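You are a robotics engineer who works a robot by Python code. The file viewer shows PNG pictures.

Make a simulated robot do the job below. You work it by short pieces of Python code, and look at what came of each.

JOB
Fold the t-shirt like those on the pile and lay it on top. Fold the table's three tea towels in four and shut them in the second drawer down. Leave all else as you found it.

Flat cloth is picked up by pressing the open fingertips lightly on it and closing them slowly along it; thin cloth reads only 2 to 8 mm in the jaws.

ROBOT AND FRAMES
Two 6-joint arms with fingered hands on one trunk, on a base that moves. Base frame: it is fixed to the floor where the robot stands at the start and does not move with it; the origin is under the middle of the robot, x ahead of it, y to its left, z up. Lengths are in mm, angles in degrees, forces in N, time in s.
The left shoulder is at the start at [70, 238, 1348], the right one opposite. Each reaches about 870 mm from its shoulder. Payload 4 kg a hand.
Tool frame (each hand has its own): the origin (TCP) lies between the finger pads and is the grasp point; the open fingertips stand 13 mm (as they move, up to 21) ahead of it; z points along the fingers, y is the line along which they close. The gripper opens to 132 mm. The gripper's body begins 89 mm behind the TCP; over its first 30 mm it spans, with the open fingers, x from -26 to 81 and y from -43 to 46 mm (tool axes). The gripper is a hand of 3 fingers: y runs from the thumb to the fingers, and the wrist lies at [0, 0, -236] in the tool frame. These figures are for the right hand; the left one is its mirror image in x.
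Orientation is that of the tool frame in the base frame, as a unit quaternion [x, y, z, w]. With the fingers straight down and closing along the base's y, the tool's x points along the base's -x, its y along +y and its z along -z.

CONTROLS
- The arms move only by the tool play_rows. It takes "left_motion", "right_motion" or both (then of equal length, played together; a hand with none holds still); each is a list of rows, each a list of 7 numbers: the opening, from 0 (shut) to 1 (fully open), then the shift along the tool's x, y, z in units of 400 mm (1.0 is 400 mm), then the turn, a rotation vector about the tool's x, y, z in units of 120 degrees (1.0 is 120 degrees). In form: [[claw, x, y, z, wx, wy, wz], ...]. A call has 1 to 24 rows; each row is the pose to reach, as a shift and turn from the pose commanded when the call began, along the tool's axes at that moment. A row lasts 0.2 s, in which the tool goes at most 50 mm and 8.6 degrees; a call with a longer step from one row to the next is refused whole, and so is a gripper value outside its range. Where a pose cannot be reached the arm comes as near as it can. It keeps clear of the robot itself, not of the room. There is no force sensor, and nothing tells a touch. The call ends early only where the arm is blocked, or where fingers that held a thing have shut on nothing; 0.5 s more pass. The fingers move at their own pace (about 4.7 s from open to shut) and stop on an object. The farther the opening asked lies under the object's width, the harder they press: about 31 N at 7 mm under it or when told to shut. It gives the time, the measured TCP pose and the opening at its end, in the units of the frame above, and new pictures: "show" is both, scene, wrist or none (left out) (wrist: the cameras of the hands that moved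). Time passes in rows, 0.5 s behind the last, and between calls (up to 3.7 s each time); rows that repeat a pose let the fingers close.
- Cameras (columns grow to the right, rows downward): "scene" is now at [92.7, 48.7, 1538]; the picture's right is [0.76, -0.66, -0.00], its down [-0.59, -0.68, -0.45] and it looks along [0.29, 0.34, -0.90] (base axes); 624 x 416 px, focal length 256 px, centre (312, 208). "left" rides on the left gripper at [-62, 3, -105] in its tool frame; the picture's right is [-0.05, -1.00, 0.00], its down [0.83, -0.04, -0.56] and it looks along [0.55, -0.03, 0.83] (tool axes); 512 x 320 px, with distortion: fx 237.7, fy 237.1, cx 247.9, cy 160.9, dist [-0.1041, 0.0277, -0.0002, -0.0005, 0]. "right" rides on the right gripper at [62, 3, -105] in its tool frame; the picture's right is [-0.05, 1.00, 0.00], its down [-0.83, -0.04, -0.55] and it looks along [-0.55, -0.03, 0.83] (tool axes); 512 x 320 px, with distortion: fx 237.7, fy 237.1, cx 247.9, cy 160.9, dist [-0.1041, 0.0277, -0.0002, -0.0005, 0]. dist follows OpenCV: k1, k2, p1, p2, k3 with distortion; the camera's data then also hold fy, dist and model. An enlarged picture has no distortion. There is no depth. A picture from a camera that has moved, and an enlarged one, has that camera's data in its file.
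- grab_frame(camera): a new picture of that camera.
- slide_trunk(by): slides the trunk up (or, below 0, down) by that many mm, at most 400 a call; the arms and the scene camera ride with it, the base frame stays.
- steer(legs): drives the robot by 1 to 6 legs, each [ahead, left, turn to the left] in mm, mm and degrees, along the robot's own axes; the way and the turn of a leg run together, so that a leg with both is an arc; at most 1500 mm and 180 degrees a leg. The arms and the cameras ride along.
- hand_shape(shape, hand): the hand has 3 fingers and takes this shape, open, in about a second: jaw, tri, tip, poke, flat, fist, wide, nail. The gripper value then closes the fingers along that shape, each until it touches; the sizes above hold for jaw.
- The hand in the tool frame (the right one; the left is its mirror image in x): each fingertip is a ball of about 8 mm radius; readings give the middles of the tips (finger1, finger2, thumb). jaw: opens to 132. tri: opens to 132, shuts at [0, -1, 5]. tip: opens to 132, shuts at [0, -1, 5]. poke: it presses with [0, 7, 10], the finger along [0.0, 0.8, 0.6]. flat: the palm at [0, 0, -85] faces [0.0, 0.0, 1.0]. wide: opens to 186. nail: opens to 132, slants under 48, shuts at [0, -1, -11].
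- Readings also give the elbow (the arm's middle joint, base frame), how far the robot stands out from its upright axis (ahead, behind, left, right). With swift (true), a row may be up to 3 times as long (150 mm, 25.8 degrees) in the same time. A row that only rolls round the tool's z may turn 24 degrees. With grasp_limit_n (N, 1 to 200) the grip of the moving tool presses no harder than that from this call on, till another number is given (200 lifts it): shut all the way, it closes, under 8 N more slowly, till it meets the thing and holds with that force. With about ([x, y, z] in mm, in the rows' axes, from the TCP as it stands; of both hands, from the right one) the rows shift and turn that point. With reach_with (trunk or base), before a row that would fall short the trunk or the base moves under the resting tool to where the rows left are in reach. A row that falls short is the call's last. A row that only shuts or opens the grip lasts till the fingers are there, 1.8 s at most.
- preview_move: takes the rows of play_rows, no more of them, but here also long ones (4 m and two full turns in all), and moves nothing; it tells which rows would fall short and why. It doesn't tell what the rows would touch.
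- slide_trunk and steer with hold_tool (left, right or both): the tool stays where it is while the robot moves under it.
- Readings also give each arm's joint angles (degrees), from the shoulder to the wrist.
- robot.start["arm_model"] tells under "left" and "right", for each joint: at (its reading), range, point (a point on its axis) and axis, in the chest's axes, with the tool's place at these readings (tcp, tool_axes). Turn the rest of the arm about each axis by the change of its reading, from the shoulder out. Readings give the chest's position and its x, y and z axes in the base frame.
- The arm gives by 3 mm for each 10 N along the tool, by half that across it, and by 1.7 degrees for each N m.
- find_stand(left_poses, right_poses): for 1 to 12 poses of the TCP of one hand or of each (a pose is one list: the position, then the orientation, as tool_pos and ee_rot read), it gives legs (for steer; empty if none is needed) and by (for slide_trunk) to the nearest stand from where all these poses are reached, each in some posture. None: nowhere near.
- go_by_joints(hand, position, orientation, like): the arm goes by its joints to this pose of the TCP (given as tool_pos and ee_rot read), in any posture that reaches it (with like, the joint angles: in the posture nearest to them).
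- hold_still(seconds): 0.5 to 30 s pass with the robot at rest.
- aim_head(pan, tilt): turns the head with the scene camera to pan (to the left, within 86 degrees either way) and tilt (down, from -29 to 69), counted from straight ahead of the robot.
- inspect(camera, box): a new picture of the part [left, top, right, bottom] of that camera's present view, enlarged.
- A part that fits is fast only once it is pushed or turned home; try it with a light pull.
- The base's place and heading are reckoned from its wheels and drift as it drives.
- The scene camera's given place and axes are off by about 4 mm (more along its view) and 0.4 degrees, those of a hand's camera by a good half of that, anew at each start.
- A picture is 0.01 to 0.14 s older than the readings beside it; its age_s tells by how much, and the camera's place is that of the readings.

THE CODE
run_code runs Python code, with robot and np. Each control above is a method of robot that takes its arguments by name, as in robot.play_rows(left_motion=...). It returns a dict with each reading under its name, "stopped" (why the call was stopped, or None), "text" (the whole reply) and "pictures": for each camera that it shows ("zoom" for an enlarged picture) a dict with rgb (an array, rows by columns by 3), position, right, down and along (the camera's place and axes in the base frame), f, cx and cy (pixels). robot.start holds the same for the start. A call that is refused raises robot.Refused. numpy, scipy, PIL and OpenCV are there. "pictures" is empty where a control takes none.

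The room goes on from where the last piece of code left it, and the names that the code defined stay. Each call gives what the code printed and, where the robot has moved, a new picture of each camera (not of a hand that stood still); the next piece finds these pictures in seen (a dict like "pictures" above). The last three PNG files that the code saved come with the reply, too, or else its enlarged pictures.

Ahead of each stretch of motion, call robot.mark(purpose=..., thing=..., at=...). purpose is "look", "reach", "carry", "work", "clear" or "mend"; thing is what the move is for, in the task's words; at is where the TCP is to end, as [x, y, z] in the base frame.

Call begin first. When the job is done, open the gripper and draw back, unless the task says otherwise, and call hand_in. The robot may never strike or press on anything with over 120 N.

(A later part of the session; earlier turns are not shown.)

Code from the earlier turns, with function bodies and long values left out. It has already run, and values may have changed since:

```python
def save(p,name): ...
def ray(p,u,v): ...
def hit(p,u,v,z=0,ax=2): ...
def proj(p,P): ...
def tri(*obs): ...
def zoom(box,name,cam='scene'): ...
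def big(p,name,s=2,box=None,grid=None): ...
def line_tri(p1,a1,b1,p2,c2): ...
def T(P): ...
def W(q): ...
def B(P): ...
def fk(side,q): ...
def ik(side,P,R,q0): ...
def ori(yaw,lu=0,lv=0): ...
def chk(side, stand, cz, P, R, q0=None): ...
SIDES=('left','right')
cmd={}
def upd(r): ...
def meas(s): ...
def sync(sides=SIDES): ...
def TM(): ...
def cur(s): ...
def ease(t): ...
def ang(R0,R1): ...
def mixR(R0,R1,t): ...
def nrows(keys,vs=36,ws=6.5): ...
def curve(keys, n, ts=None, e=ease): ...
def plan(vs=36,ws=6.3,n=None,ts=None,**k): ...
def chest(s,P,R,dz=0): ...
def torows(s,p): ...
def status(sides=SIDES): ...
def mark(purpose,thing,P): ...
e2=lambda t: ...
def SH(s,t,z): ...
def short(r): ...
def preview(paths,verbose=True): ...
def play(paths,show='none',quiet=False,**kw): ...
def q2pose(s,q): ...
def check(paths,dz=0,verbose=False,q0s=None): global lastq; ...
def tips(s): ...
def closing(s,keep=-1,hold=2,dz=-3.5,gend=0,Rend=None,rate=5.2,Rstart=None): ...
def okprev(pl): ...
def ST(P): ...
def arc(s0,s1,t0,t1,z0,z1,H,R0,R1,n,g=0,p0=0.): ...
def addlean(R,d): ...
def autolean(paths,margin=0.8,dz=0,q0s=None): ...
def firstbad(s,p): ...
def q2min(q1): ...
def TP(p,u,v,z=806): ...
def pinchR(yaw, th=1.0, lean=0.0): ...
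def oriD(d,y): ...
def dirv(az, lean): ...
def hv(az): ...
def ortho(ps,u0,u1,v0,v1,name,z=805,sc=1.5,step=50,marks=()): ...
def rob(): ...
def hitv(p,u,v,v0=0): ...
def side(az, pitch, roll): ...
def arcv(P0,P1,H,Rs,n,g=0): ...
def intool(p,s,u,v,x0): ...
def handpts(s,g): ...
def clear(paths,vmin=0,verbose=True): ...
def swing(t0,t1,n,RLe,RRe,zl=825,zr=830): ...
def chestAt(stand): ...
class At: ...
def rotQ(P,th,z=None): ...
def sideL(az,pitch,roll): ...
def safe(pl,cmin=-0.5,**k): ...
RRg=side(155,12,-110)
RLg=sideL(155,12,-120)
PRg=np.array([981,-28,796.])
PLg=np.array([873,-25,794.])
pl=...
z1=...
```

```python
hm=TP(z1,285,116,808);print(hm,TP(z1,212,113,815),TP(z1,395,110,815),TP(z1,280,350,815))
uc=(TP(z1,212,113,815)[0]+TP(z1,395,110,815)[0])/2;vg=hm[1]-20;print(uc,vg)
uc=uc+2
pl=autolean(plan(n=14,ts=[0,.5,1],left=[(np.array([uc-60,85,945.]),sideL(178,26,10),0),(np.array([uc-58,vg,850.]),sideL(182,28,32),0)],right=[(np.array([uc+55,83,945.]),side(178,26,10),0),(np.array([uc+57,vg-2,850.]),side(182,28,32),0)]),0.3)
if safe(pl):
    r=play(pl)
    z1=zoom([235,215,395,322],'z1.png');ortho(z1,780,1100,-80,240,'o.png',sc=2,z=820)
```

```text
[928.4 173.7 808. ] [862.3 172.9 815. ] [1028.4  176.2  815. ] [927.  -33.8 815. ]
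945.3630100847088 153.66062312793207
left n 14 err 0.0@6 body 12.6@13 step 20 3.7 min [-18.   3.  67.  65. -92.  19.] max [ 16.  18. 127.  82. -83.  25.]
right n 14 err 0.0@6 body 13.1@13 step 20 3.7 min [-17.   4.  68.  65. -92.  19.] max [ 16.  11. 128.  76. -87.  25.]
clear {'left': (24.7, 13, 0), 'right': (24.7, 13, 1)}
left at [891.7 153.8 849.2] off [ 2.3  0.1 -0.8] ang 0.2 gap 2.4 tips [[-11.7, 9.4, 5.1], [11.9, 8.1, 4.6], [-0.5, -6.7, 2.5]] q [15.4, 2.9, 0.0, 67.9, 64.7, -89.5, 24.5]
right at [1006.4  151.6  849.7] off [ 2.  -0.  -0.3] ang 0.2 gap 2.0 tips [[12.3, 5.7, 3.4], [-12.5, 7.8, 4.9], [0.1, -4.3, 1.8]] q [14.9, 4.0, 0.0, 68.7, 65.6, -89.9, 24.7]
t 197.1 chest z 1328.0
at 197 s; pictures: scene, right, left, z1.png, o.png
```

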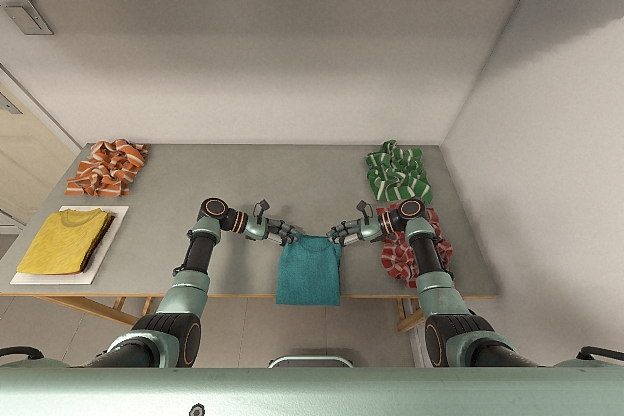

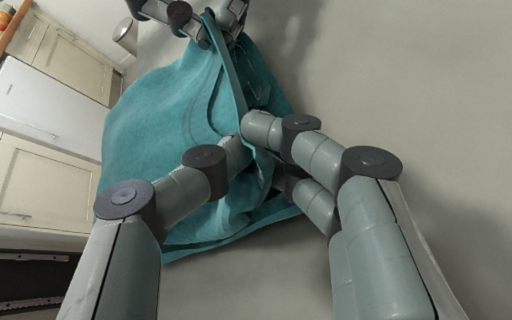

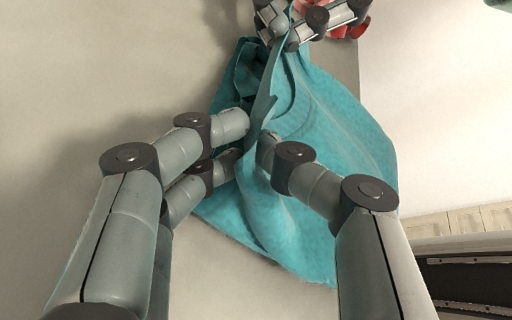

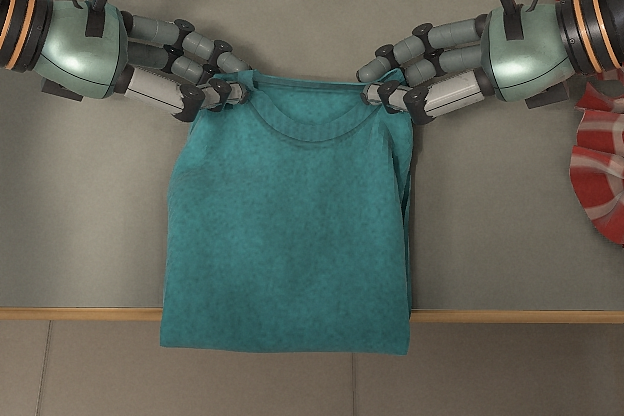

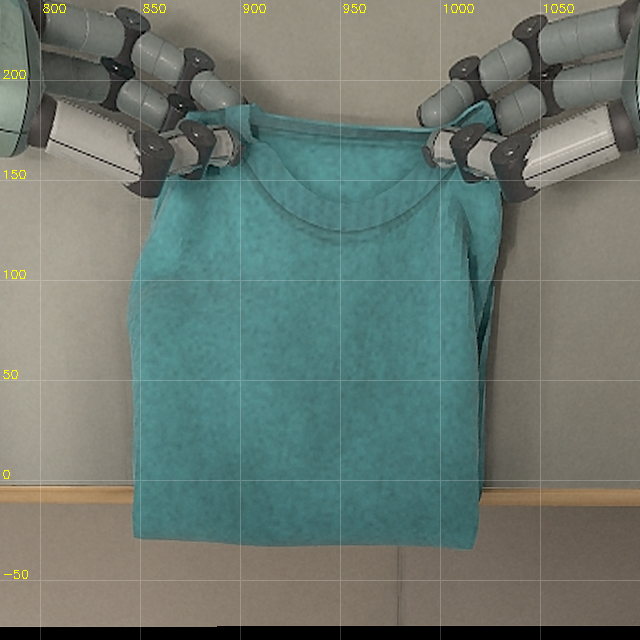

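```python
uc=945.5
RLf=sideL(182,26,48);RRf=side(182,26,48)
PLf=np.array([uc-58,162,843.]);PRf=np.array([uc+57,160,843.])
pl=plan(n=3,left=[(PLf,RLf,0)],right=[(PRf,RRf,0)])
for s,P,R,sg in (('left',PLf,RLf,-1),('right',PRf,RRf,1)):
    pl[s]+=[(P+[0,1.0*i,0],R,5.5*i) for i in range(1,5)]
    Rn=(sideL if sg<0 else side)(175,25,10)
    pl[s]+=curve([pl[s][-1],(P+[sg*42,10,8],R,26),(np.array([uc+sg*135,110,895.]),Rn,40)],9)
pl=autolean(pl,0.3)
if safe(pl):
    mark("clear","the t-shirt",pl['right'][-1][0])
    r=play(pl)
    z1=zoom([235,215,395,322],'z1.png');ortho(z1,780,1100,-80,240,'o.png',sc=2,z=820)
```

```text
left n 16 err 0.0@12 body 12.8@0 step 22 6.6 min [  2.   3.  59.  66. -91.  12.] max [ 21.  18.  88.  83. -86.  37.]
right n 16 err 0.0@12 body 13.1@6 step 22 6.6 min [  2.   4.  59.  66. -91.  12.] max [ 20.  18.  88.  83. -86.  37.]
clear {'left': (10.0, 6, 3), 'right': (10.0, 6, 4)}
left at [812.2 110.4 894.7] off [ 1.7  0.4 -0.3] ang 0.3 gap 38.0 tips [[-12.3, 28.6, 5.6], [12.3, 28.6, 4.7], [-0.4, -28.4, 3.7]] q [1.8, 17.4, 0.0, 88.1, 82.5, -85.8, 11.7]
right at [1082.9  109.9  893.9] off [ 2.4 -0.1 -1.1] ang 0.4 gap 38.4 tips [[12.6, 27.9, 5.1], [-11.0, 27.4, 6.2], [0.0, -29.4, 4.0]] q [1.7, 18.4, 0.0, 88.0, 83.1, -85.7, 11.8]
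t 201.3 chest z 1328.0
at 201 s; pictures: scene, right, left, z1.png, o.png
```

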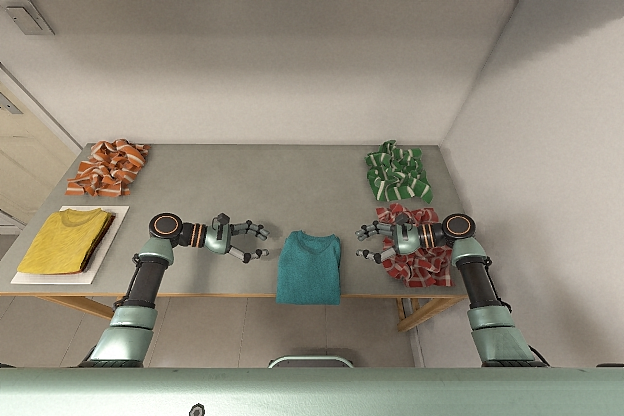

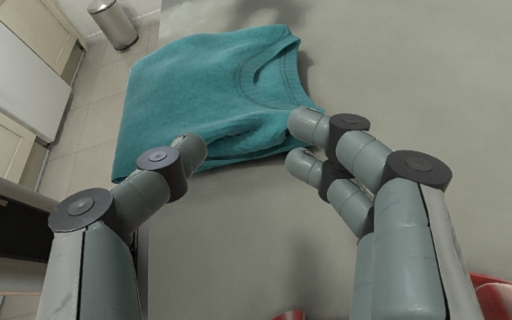

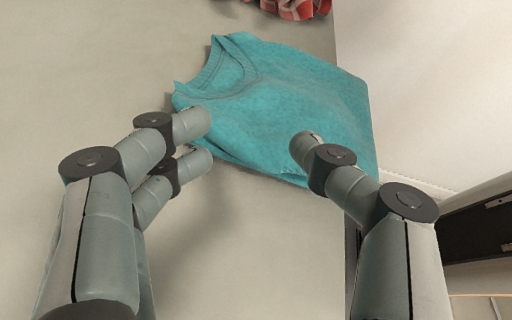

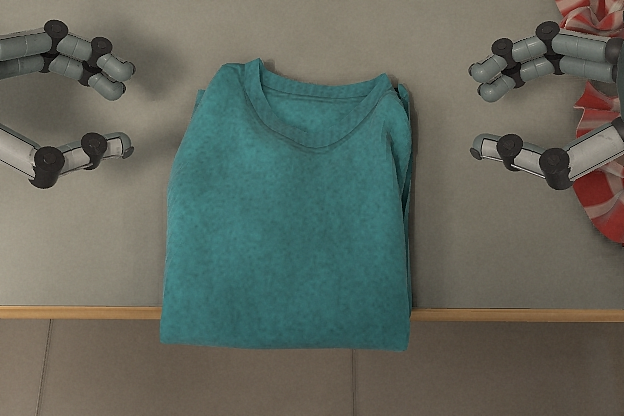

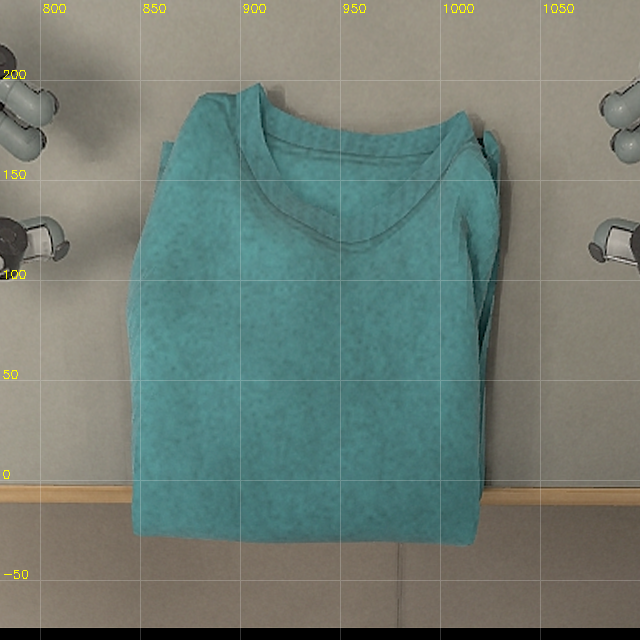

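```python
hR=seen['right'];hL=seen['left']
zr=zoom([100,120,220,210],'z3.png',cam='right');zl=zoom([300,60,420,210],'z2.png',cam='left')
for n,o in dict(rc=((z1,408,350),(hR,112,165)),lc=((z1,160,342),(hR,131,68)),lc2=((z1,408,350),(hL,367,82)),neck=((z1,318,152),(hR,235,75)),neck2=((z1,318,152),(hL,262,78)),ltip=((z1,262,59),(hL,174,81)),rtip=((z1,386,73),(hL,212,35))).items():
    X,e=tri(*o);print(n,T(X),np.round(e[0],1))
```

```text
rc [1014.   -31.8  828. ] 3.9
lc [847.6 -28.1 823.5] 0.1
lc2 [1018.3  -31.8  823.8] 1.7
neck [956.1 107.8 840.8] 2.5
neck2 [956.4 108.4 829.4] 1.9
ltip [912.6 189.6 831.1] 0.9
rtip [1012.2  179.1  827. ] 1.0
at 201 s; pictures: z3.png, z2.png
```

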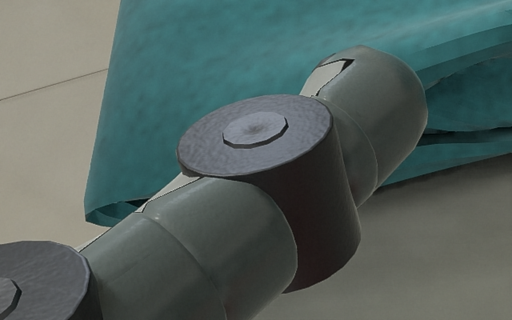

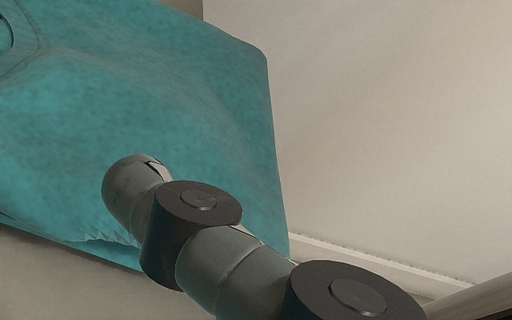

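```python
RRg=side(158,10,-92);RLg=sideL(158,10,-92)
PRg=np.array([993,-22,813.]);PLg=np.array([869,-20,813.])
pl=plan(n=16,ts=[0,.6,1],left=[(np.array([805,-25,875.]),sideL(162,16,-60),52),(PLg-50*RLg[:,2],RLg,56)],right=[(np.array([1062,-25,875.]),side(162,16,-60),52),(PRg-50*RRg[:,2],RRg,56)])
full={'left':pl['left']+curve([pl['left'][-1],(PLg,RLg,56)],5),'right':pl['right']+curve([pl['right'][-1],(PRg,RRg,56)],5)}
if safe(full):
    mark("reach","the folded t-shirt",PRg)
    r=play(full)
    zl=zoom([150,60,350,230],'z2.png',cam='left');zr=zoom([150,60,350,230],'z3.png',cam='right');zq=zoom([258,268,360,329],'z1.png')
```

```text
left n 21 err 0.0@14 body 17.6@20 step 19 8.7 min [ -32.    8.   87.   84.  -84. -120.] max [ -1.  26. 106. 108. -62.   8.]
right n 21 err 0.0@1 body 13.4@20 step 18 8.7 min [ -31.    4.   88.   84.  -84. -119.] max [ -1.  23. 107. 103. -63.   8.]
clear {'left': (11.7, 20, 2), 'right': (13.7, 20, 2)}
at 201 s; pictures: none, as the robot has not moved
```

```python
pl=plan(n=18,ts=[0,.62,1],left=[(np.array([805,-25,875.]),sideL(162,16,-55),52),(PLg-50*RLg[:,2],RLg,56)],right=[(np.array([1062,-25,875.]),side(162,16,-55),52),(PRg-50*RRg[:,2],RRg,56)])
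full={'left':pl['left']+curve([pl['left'][-1],(PLg,RLg,56)],5),'right':pl['right']+curve([pl['right'][-1],(PRg,RRg,56)],5)}
if safe(full):
    mark("reach","the folded t-shirt",PRg)
    r=play(full)
    zl=zoom([150,60,350,230],'z2.png',cam='left');zr=zoom([150,60,350,230],'z3.png',cam='right');zq=zoom([258,268,360,329],'z1.png')
```

```text
left n 23 err 0.0@3 body 17.6@22 step 16 6.9 min [ -32.    8.   87.   84.  -84. -120.] max [ -1.  26. 106. 108. -62.   9.]
right n 23 err 0.0@3 body 13.4@22 step 16 6.9 min [ -32.    4.   88.   83.  -84. -119.] max [ -1.  23. 107. 103. -63.   9.]
clear {'left': (11.7, 22, 2), 'right': (13.7, 22, 2)}
left at [870.6 -19.6 812.1] off [ 1.6  0.4 -0.9] ang 0.1 gap 54.4 tips [[-12.1, 35.5, 6.4], [12.1, 34.0, 5.7], [0.2, -36.6, 4.5]] q [-24.9, 8.1, 0.0, 86.9, 99.3, -66.5, -118.3]
right at [995.4 -22.1 813. ] off [ 2.4 -0.1  0. ] ang 0.3 gap 54.8 tips [[12.8, 34.9, 5.6], [-12.9, 35.3, 6.1], [-0.5, -37.6, 3.9]] q [-25.4, 4.6, 0.0, 87.5, 96.3, -66.2, -118.4]
t 206.4 chest z 1328.0
at 206 s; pictures: scene, right, left, z2.png, z3.png, z1.png
```

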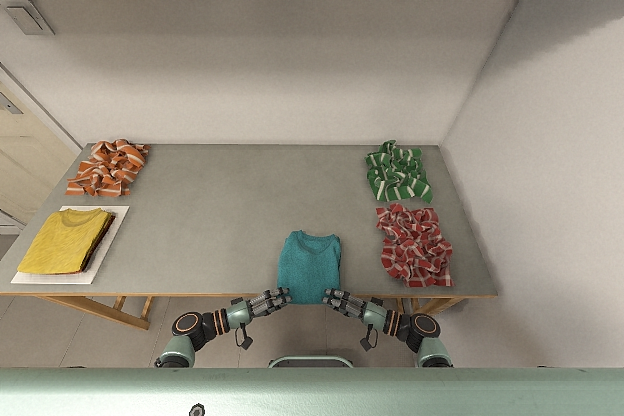

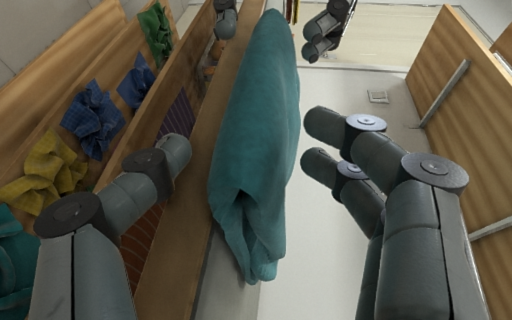

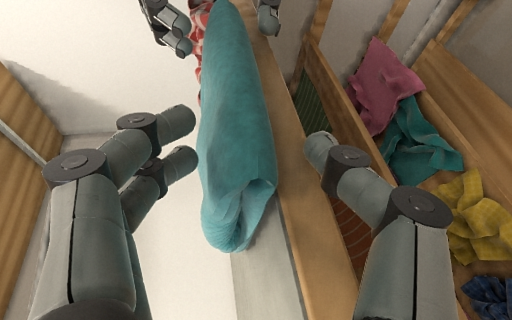

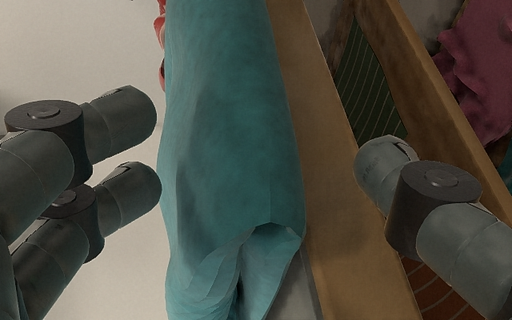

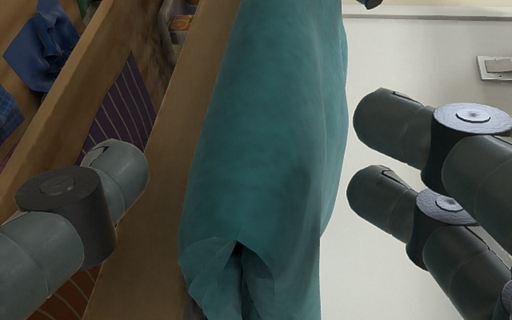

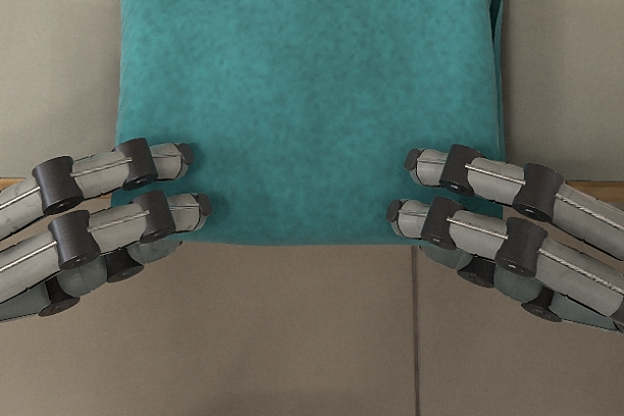

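```python
pl={'left':[(PLg+[0,min(i,3)*1.3,min(i,6)*0.7],RLg,max(0,56-5.6*i)) for i in range(1,12)],'right':[(PRg+[0,min(i,3)*1.3,min(i,6)*0.7],RRg,max(0,56-5.6*i)) for i in range(1,12)]}
if safe(pl):
    r=play(pl,grasp_limit_n=12)
    if min(r['left_finger_gap'],r['right_finger_gap'])>3:
        mark("carry","the folded t-shirt",[252,70,850])
        pl=autolean(plan(n=15,ts=[0,.45,1],left=[(np.array([867,10,930.]),sideL(160,16,-55),0),(np.array([867,90,1075.]),sideL(160,16,-30),0)],right=[(np.array([995,8,930.]),side(160,16,-55),0),(np.array([995,88,1075.]),side(160,16,-30),0)]),0.3)
        if safe(pl):
            r=play(pl);z1=zoom([235,170,395,322],'z1.png')
```

```text
left n 11 err 0.0@0 body 17.6@0 step 1 0.0 min [ -25.    8.   87.   99.  -66. -118.] max [ -25.    9.   88.  100.  -66. -117.]
right n 11 err 0.0@0 body 13.4@0 step 1 0.0 min [ -25.    4.   88.   95.  -66. -118.] max [ -25.    4.   89.   95.  -66. -117.]
clear {'left': (7.1, 7, 2), 'right': (9.1, 7, 2)}
left at [870.5 -15.8 816.7] off [ 1.5  0.3 -0.5] ang 0.1 gap 10.4 tips [[-12.5, 9.8, 4.1], [11.8, 11.2, 4.1], [1.0, -9.7, 1.6]] q [-24.8, 8.2, 0.0, 87.8, 99.0, -66.3, -117.2]
right at [994.8 -18.  816.6] off [ 1.8  0.1 -0.6] ang 0.3 gap 13.6 tips [[11.5, 10.7, 2.5], [-12.2, 11.2, 3.2], [-0.2, -10.2, 0.7]] q [-25.2, 4.6, 0.0, 88.2, 95.8, -66.1, -117.4]
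t 210.4 chest z 1328.0
left n 15 err 0.0@10 body 18.1@0 step 24 6.6 min [ -28.    9.   91.   81.  -69. -112.] max [ -8.  20. 127.  98. -63.   7.]
right n 15 err 0.0@11 body 13.6@0 step 24 6.6 min [ -29.    4.   92.   73.  -76. -111.] max [ -8.  10. 128.  93. -65.   7.]
clear {'left': (13.5, 0, 2), 'right': (14.8, 0, 2)}
left at [ 869.2   89.8 1074.4] off [ 2.2 -0.2 -0.6] ang 0.2 gap 10.4 tips [[-12.5, 9.8, 4.1], [11.8, 11.2, 4.1], [1.0, -9.7, 1.6]] q [-8.5, 19.2, 0.0, 127.0, 80.8, -69.7, 6.4]
right at [ 997.5   87.9 1074.8] off [ 2.5 -0.1 -0.2] ang 0.4 gap 13.6 tips [[11.5, 10.7, 2.5], [-12.0, 10.0, 3.0], [-0.2, -10.2, 0.7]] q [-8.1, 11.2, 0.0, 127.7, 74.7, -74.8, 6.6]
t 214.0 chest z 1328.0
at 215 s; pictures: scene, right, left, z1.png
```

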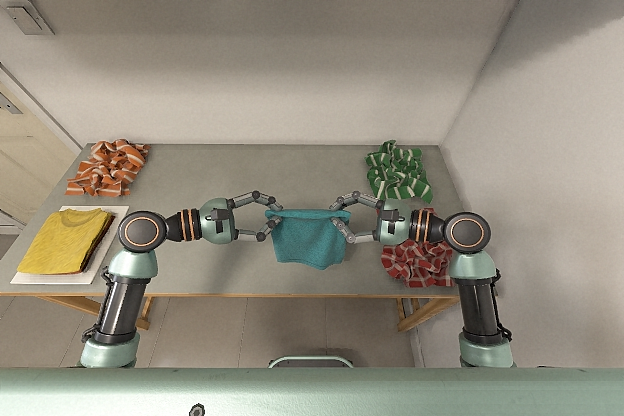

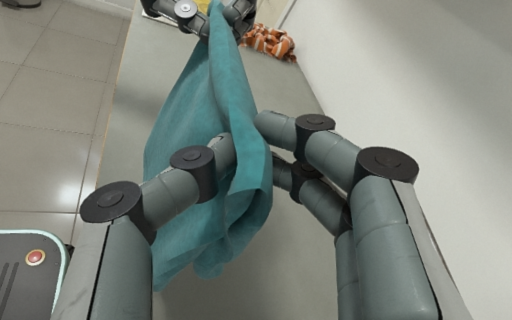

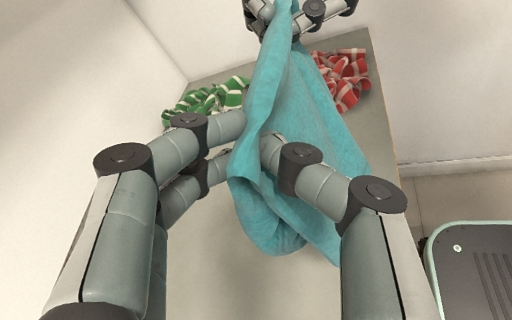

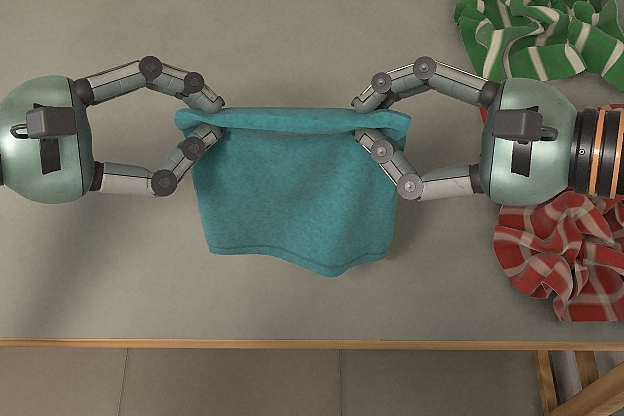

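```python
r=upd(robot.steer(legs=[[0,743,0]]));print(r['stopped'],rob())
for s in SIDES:
    P,R=meas(s);cmd[s]=(P,R,0.)
status()
pS=r['pictures']['scene'];ortho(pS,-100,900,-80,680,'o.png',z=802,sc=1,step=100)
z1=zoom([225,150,405,310],'z1.png')
```

```text
None (np.float64(193.02382988095138), np.float64(-323.6316801110373), np.float64(-1.9801488160790655))
left at [ 133.9  103.7 1074.3] off [0. 0. 0.] ang 0.0 gap 10.4 tips [[-12.5, 9.8, 4.1], [11.8, 11.2, 4.1], [1.0, -9.7, 1.6]] q [-8.4, 19.3, 0.0, 126.9, 80.9, -69.6, 6.4]
right at [ 262.2   97.4 1074.7] off [0. 0. 0.] ang 0.0 gap 13.6 tips [[11.5, 10.7, 2.5], [-12.1, 11.2, 4.1], [-0.2, -10.2, 0.7]] q [-7.9, 11.1, 0.0, 127.7, 74.4, -75.1, 6.7]
t 220.3 chest z 1328.0
at 220 s; pictures: scene, right, left, o.png, z1.png
```

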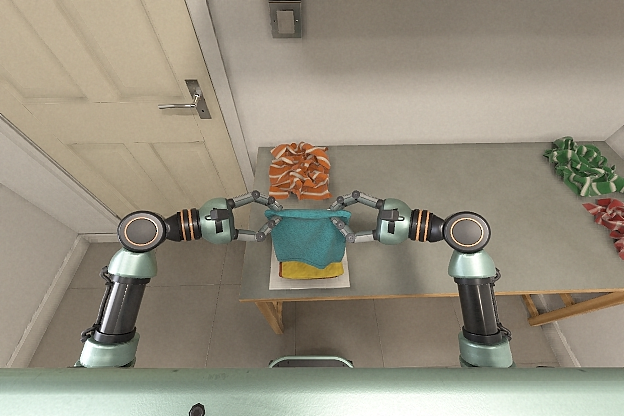

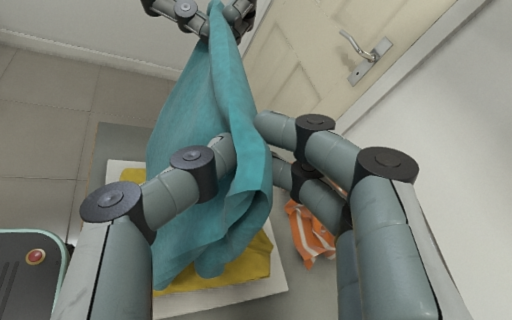

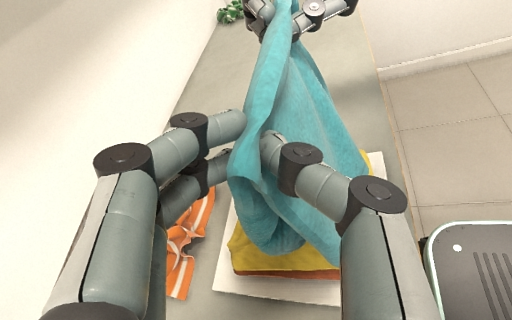

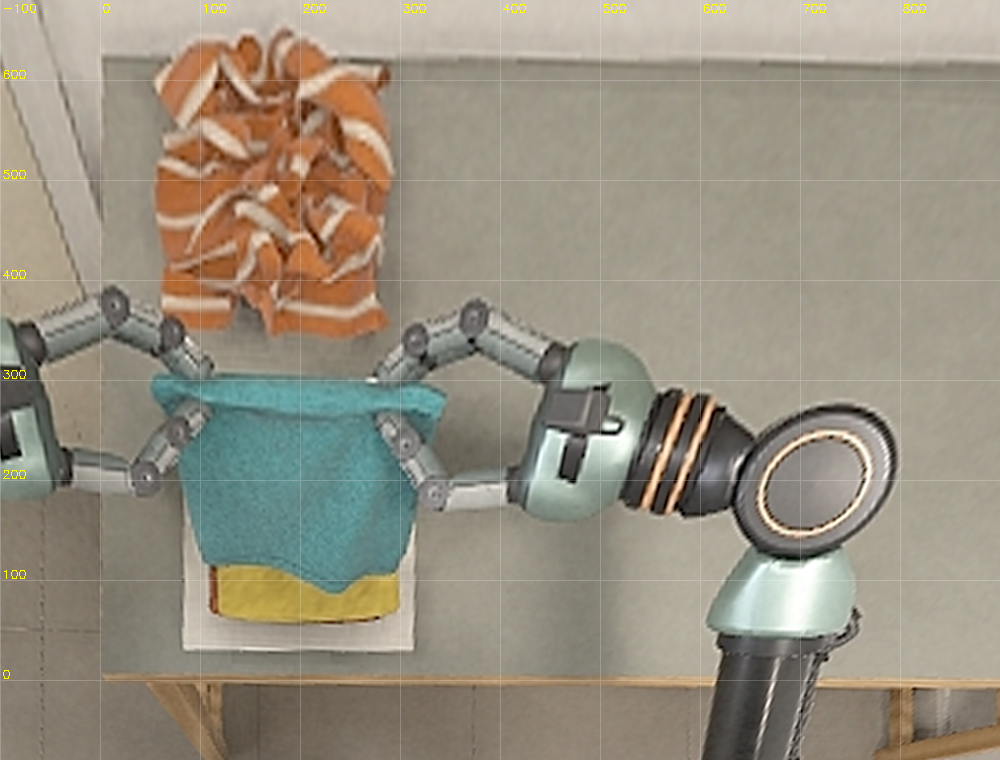

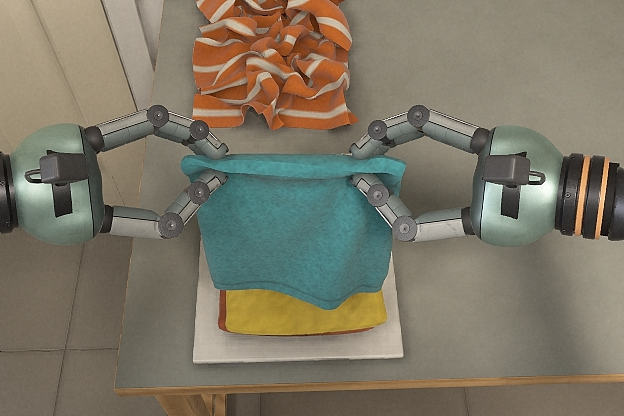

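```python
hR=seen['right'];hL=seen['left']
zr=zoom([130,150,310,310],'z3.png',cam='right');zl=zoom([200,150,400,315],'z2.png',cam='left')
for n,o in dict(boardFL=((z1,193,361),(hL,382,152)),).items(): pass
print('board',[TP(z1,*uv,808) for uv in [(193,361),(403,355)]])
for z in (820,830,840): print(z,[TP(z1,*uv,z) for uv in [(227,330),(386,321),(305,334)]], TP(hL,228,243,z),TP(hR,272,247,z),TP(hL,236,272,z),TP(hR,270,277,z))
```

```text
board [array([ 86. ,  29.4, 808. ]), array([313.7,  28. , 808. ])]
820 [array([123. ,  58.2, 820. ]), array([297.6,  62.3, 820. ]), array([207.9,  50.8, 820. ])] [161.3 271.8 820. ] [255.3 272.4 820. ] [116.7 247.  820. ] [300.4 254.2 820. ]
830 [array([124. ,  54.6, 830. ]), array([296.2,  58.6, 830. ]), array([207.8,  47.2, 830. ])] [158.3 265.2 830. ] [257.5 265.5 830. ] [115.1 241.1 830. ] [301.3 247.9 830. ]
840 [array([125.1,  50.9, 840. ]), array([294.8,  54.9, 840. ]), array([207.7,  43.7, 840. ])] [155.4 258.6 840. ] [259.7 258.6 840. ] [113.4 235.3 840. ] [302.2 241.5 840. ]
at 220 s; pictures: z3.png, z2.png
```

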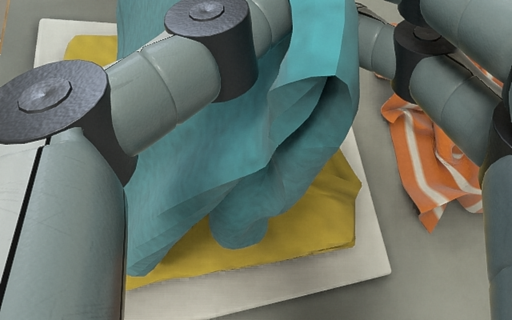

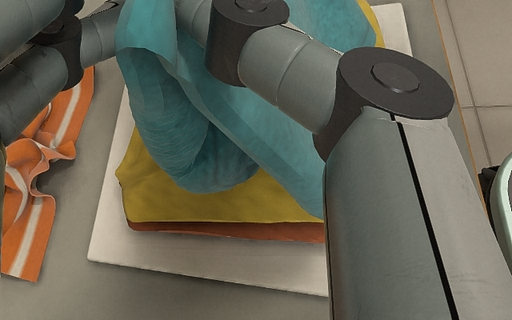

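```python
for n,o in dict(hemR=((z1,383,290),(zr,135,278)),hemL=((z1,213,286),(hL,341,266))).items():
    X,e=tri(*o);print(n,T(X),np.round(e[0],1))
print('shoulder',[TP(zr,240,248,z) for z in (860,880,900)],[TP(zl,215,192,z) for z in (860,880,900)])
```

```text
hemR [295.3  85.9 847.3] 1.6
hemL [116.5  82.3 889.5] 3.1
shoulder [array([292.4, 145. , 860. ]), array([295. , 137.9, 880. ]), array([297.5, 130.8, 900. ])] [array([135.9, 161. , 860. ]), array([130.9, 153.6, 880. ]), array([125.9, 146.1, 900. ])]
at 220 s; pictures: none, as the robot has not moved
```

```python
def both(uc,half,v,z,az,pitch,roll,g=0,dv=0):
    return (np.array([uc-half,v+dv,z],float),sideL(az,pitch,roll),g),(np.array([uc+half,v-dv,z],float),side(az,pitch,roll),g)
ks=[both(205,64,*k,dv=1) for k in [(250,1075,150,16,-35),(298,1040,148,18,-40),(280,1018,148,18,-42),(212,1000,152,20,-45),(163,960,156,22,-48),(112,908,160,24,-52),(76,870,162,26,-55),(60,856,164,26,-55)]]
ts=[0,5,7,8.2,11,13.5,16.2,18.3,19.5]
pl=autolean(plan(n=24,ts=ts,left=[k[0] for k in ks],right=[k[1] for k in ks]),0.3)
if safe(pl,7):
    r=play(pl)
    z1=zoom([235,195,395,302],'z1.png');ortho(z1,40,380,-10,340,'o.png',sc=2,z=850)
```

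```text
left n 24 err 0.0@12 body 13.7@9 step 31 2.5 min [-17.   4.  95.  63. -72. -51.] max [ 16.  18. 125.  79. -66.   6.]
right n 24 err 0.0@10 body 10.9@9 step 31 2.5 min [-14.   2.  91.  63. -76. -52.] max [ 19.  10. 125.  73. -69.   6.]
clear {'left': (32.7, 23, 8), 'right': (32.7, 23, 8)}
left at [140.9  60.9 860.3] off [-0.1 -0.1  4.3] ang 0.6 gap 9.6 tips [[-12.5, 9.8, 4.1], [11.6, 13.5, 3.6], [0.2, -7.8, 2.0]] q [-17.5, 6.5, 0.0, 103.5, 70.1, -70.2, -50.3]
right at [269.6  59.6 860.9] off [0.6 0.6 4.9] ang 0.7 gap 11.2 tips [[12.5, 10.4, 3.6], [-12.1, 13.0, 4.9], [-0.2, -8.6, 2.6]] q [-14.3, 5.9, 0.0, 101.0, 70.0, -74.5, -51.9]
t 225.7 chest z 1328.2
at 226 s; pictures: scene, right, left, z1.png, o.png
```

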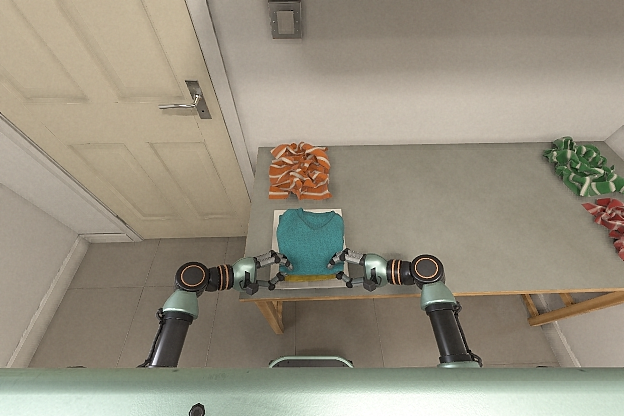

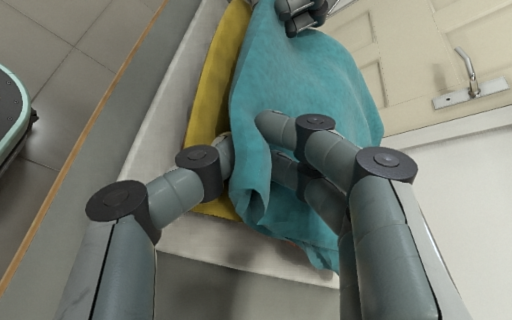

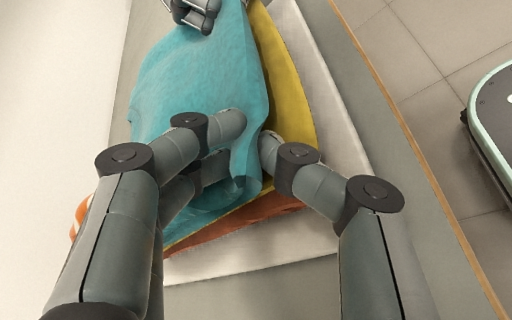

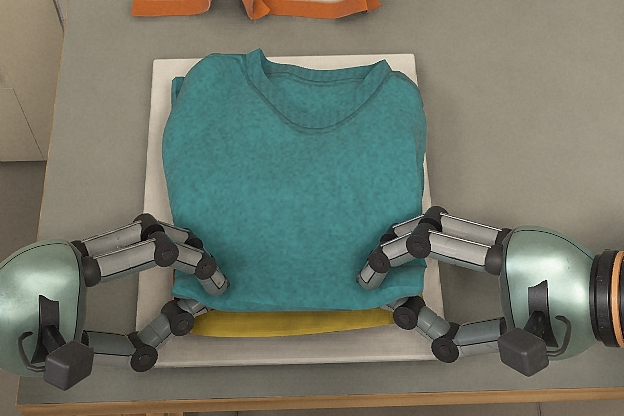

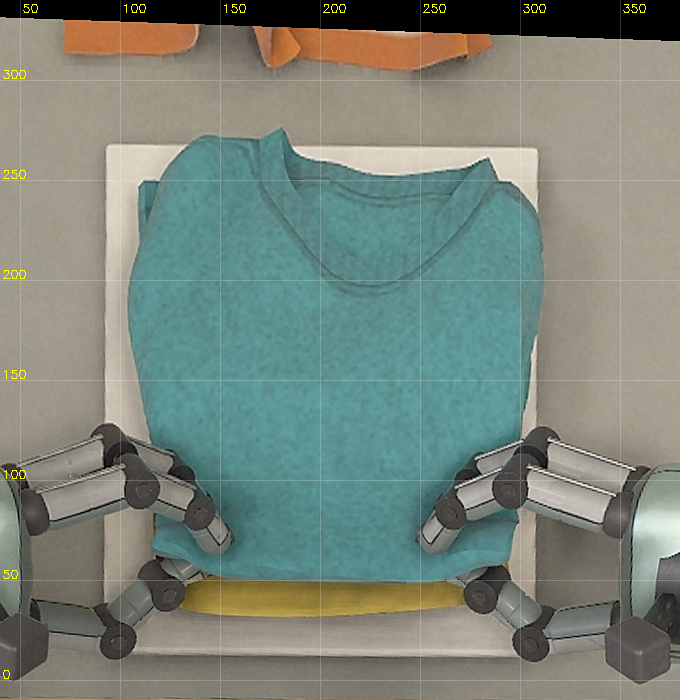

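```python
pl={}
for s,sg in (('left',-1),('right',1)):
    P,R,_=cur(s);P1=P+[0,-7,9]
    pl[s]=curve([cur(s),(P1,R,0)],3)
    for g in (16,21,26,31): pl[s].append((P1+R[:,1]*(g-11)/2*0.9,R,g))
    P2=pl[s][-1][0]
    pl[s]+=curve([pl[s][-1],(P2+[sg*34,-22,4],R,36),(P2+[sg*85,-50,60],(sideL if sg<0 else side)(160,35,-35),42)],8)
pl=autolean(pl,0.3)
if safe(pl,7):
    mark("clear","the folded t-shirt",pl['right'][-1][0])
    r=play(pl)
    z1=zoom([235,195,395,302],'z1.png');ortho(z1,40,380,-10,340,'o.png',sc=2,z=860)
```

```text
left n 15 err 0.0@13 body 15.8@6 step 20 4.8 min [-32.   7. 103.  70. -71. -50.] max [-17.  37. 128.  79. -55.  -7.]
right n 15 err 0.0@10 body 14.8@6 step 20 4.8 min [-27.   6. 101.  69. -76. -52.] max [-14.  34. 125.  79. -63. -10.]
clear {'left': (35.3, 0, 8), 'right': (35.3, 0, 8)}
left at [ 58.1   9.  932. ] off [ 0.4 -0.8  0.4] ang 0.2 gap 42.0 tips [[-12.2, 28.8, 4.9], [12.1, 28.5, 4.5], [0.3, -30.0, 4.1]] q [-32.9, 37.1, 0.0, 128.3, 76.4, -54.9, -6.2]
right at [352.1   6.7 931.7] off [-0.2 -1.1  0.1] ang 0.2 gap 42.8 tips [[11.8, 29.7, 4.8], [-11.9, 28.1, 4.6], [-0.4, -29.5, 4.3]] q [-28.1, 34.8, 0.0, 125.3, 78.3, -61.5, -9.9]
t 229.3 chest z 1328.0
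at 229 s; pictures: scene, right, left, z1.png, o.png
```

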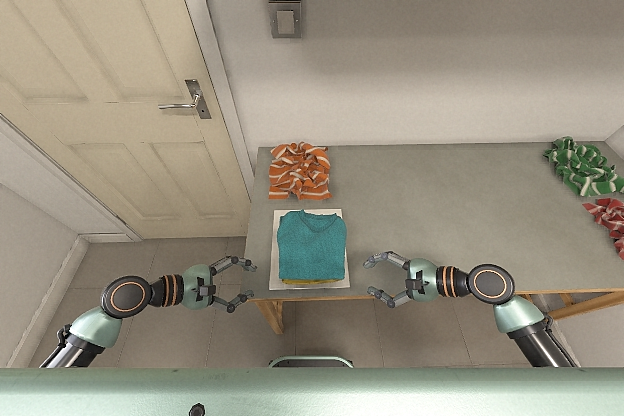

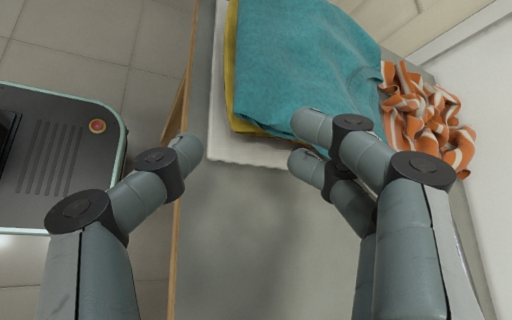

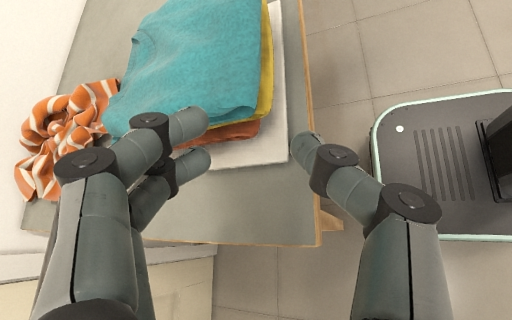

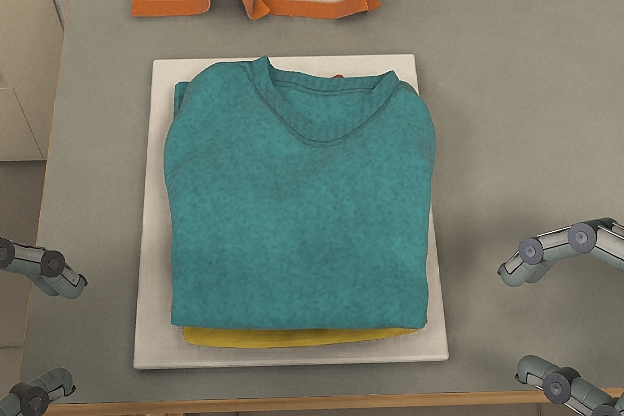

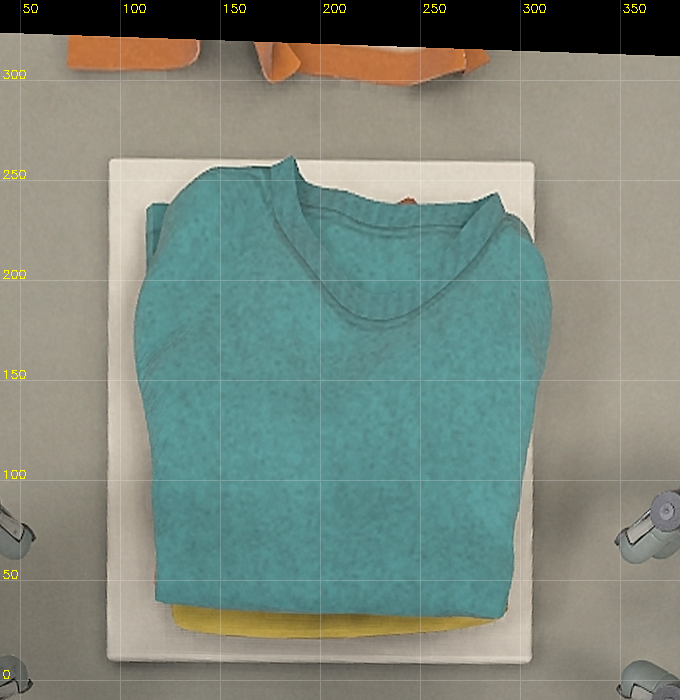

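```python
hR=seen['right'];hL=seen['left']
zr=zoom([215,0,415,165],'z3.png',cam='right');zl=zoom([85,0,295,165],'z2.png',cam='left')
for n,o in dict(neck=((z1,325,141),(hL,160,27)),neckR=((z1,325,141),(hR,322,32)),ltip=((z1,266,56),(hR,355,20)),rtip=((z1,394,70),(hL,132,40)),fl=((z1,172,323),(hL,256,110)),fr=((z1,424,327),(hR,233,112))).items():
    X,e=tri(*o);print(n,T(X),np.round(e[0],1))
```

```text
neck [232.4 146.  900.5] 10.1
neckR [219.7 117.4 922. ] 24.8
ltip [176.1 180.3 925.1] 31.7
rtip [289.9 239.6 863.6] 1.5
fl [119.6  35.6 866. ] 2.3
fr [291.1  29.  860.8] 1.9
at 229 s; pictures: z3.png, z2.png
```

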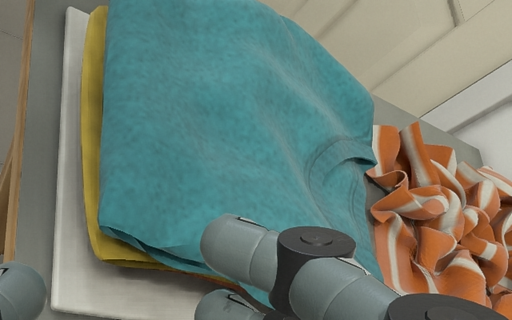

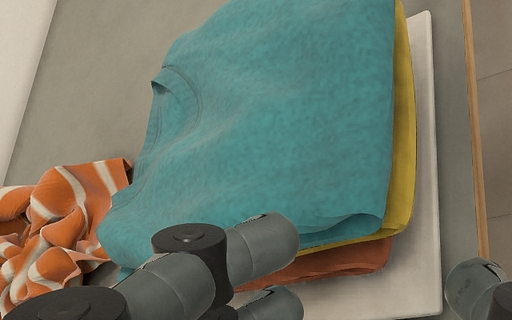

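```python
for n,o in dict(neckL=((z1,325,141),(zl,199,115)),neckR=((z1,325,141),(zr,303,180)),ltip=((z1,266,56),(zr,376,163)),rtip=((z1,394,70),(zl,152,82)),lsh=((z1,213,64),(zr,373,100))).items():
    X,e=tri(*o);print(n,T(X),np.round(e[0],1))
print(T(tri((zl,199,115),(zr,303,180))[0]))
print('yellow front',T(tri((z1,184,340),(zl,408,222))[0]),T(tri((z1,425,322),(zr,97,255))[0]))
zo=zoom([258,130,348,210],'z1.png')
```

```text
neckL [231.1 172.7 869.4] 1.7
neckR [229.2 172.9 868.1] 2.2
ltip [187.2 257.2 866.4] 0.8
rtip [289.7 237.3 866.3] 1.9
lsh [146.1 241.1 882. ] 1.5
[230.  169.2 869.6]
yellow front [126.2  29.3 848.8] [295.5  39.8 836.4]
at 229 s; pictures: z1.png
```

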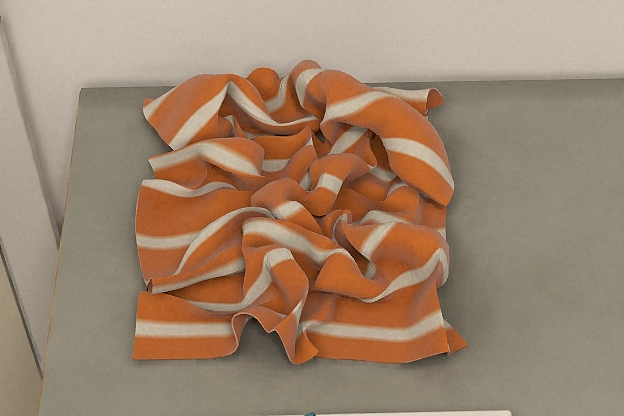

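```python
print([TP(zo,*uv,804) for uv in [(133,358),(235,355),(305,362),(405,363),(468,346),(137,293),(143,100),(443,100)]])
pS=seen['scene'];print('foot',TP(pS,280,334,0),TP(pS,272,330,0))
ortho(zo,20,340,320,660,'o.png',sc=2.6,z=806)
```

```text
[array([ 64. , 349.2, 804. ]), array([133.3, 349.3, 804. ]), array([180.9, 341.7, 804. ]), array([248.7, 338.5, 804. ]), array([292.6, 351.5, 804. ]), array([ 63.3, 406.5, 804. ]), array([ 56.1, 604.3, 804. ]), array([292.9, 596.1, 804. ])]
foot [33.5 39.   0. ] [-10.9  60.4   0. ]
at 229 s; pictures: o.png
```

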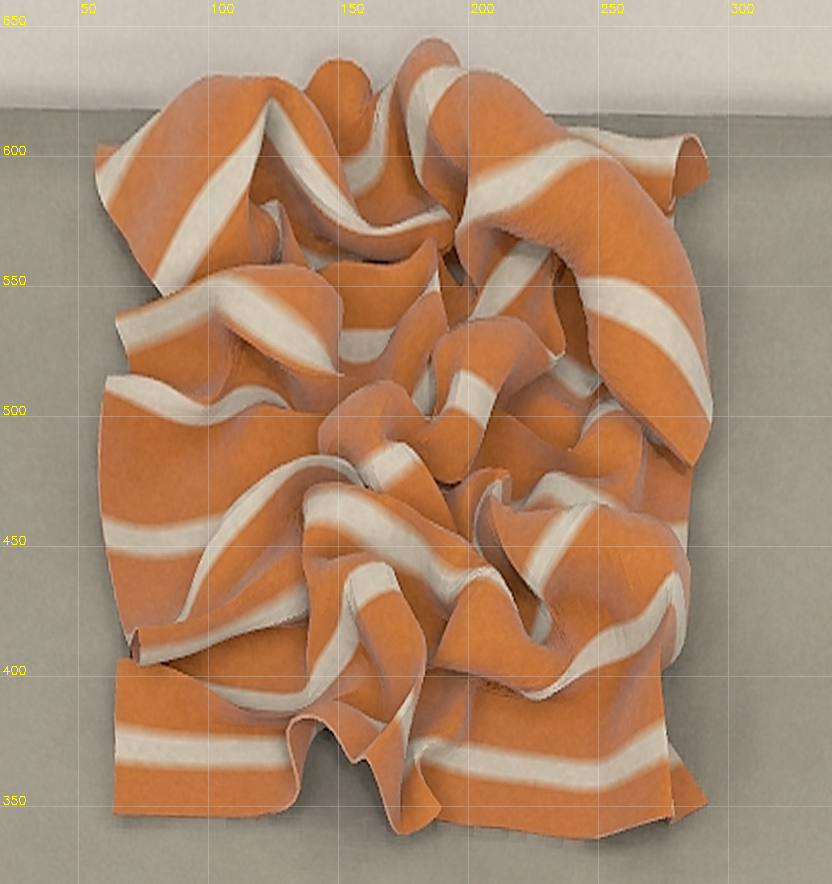

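```python
mark("reach","the orange tea towel's near corners",[272,372,815])
G=32
pl=autolean(plan(n=14,left=[(np.array([60,150,1020.]),ori(85,15,20),G)],right=[(np.array([310,150,1020.]),ori(95,-15,20),G)]),0.3)
if safe(pl,20):
    r=play(pl,quiet=True)
    r=upd(robot.steer(legs=[[72,12,2.0]]));r=upd(robot.slide_trunk(by=-70));sync();print(rob());status()
    zo=zoom([255,140,365,230],'z1.png');ortho(zo,20,340,300,640,'o.png',sc=2.6,z=804)
```

```text
left extra lean [0. 0. 0. 0. 0. 0. 0. 0. 0. 0. 0. 1. 2. 3.]
right extra lean [ 0.  0.  0.  0.  0.  0.  0.  2.  7. 13. 18. 20. 21. 21.]
left n 14 err 2.4@13 body 3.3@13 step 15 3.2 min [ -31.   -6.  128.   13. -115.   -4.] max [  9.  37. 134.  74. -57.  14.]
right n 14 err 0.0@10 body 7.8@13 step 15 3.5 min [ -26.   -2.  123.   35. -105.   -7.] max [  8.  33. 132.  74. -64.  14.]
clear {'left': (109.8, 0, 2), 'right': (109.9, 0, 2)}
at 229 s; pictures: none, as the robot has not moved
```

```python
pl=autolean(plan(n=14,left=[(np.array([55,240,990.]),ori(88,16,25),G)],right=[(np.array([315,240,990.]),ori(92,-16,25),G)]),0.3)
if safe(pl,20):
    r=play(pl,quiet=True)
    r=upd(robot.steer(legs=[[72,12,2.0]]));r=upd(robot.slide_trunk(by=-70));sync();print(rob());status()
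    zo=zoom([255,140,365,230],'z1.png');ortho(zo,20,340,300,640,'o.png',sc=2.6,z=804)
```

```text
right extra lean [ 0.  0.  0.  0.  0.  0.  0.  0.  1.  3.  6.  8. 10. 10.]
left n 14 err 0.0@10 body 5.1@13 step 21 3.1 min [ -31.   -4.  111.   11. -101.   -4.] max [ 16.  36. 129.  74. -57.  10.]
right n 14 err 0.0@8 body 1.5@13 step 22 3.1 min [-25.  -8. 106.  18. -98.  -7.] max [ 17.  32. 126.  74. -65.   5.]
clear {'left': (108.2, 0, 2), 'right': (108.3, 0, 2)}
(np.float64(186.36744303887158), np.float64(-250.2113660677932), np.float64(-0.08014881607905977))
left at [ 26.3 307.7 921.2] off [0. 0. 0.] ang 0.0 gap 32.8 tips [[-11.8, 25.5, 4.5], [12.3, 23.8, 5.2], [0.9, -25.9, 4.6]] q [15.8, -4.8, 0.0, 111.7, 10.0, -101.3, 4.5]
right at [285.8 316.9 920.7] off [0. 0. 0.] ang 0.0 gap 32.8 tips [[11.6, 23.3, 5.2], [-12.2, 24.7, 5.9], [-0.1, -26.1, 3.8]] q [16.8, -7.9, 0.0, 106.8, 18.0, -97.1, 5.3]
t 235.7 chest z 1258.4
at 236 s; pictures: scene, right, left, z1.png, o.png
```

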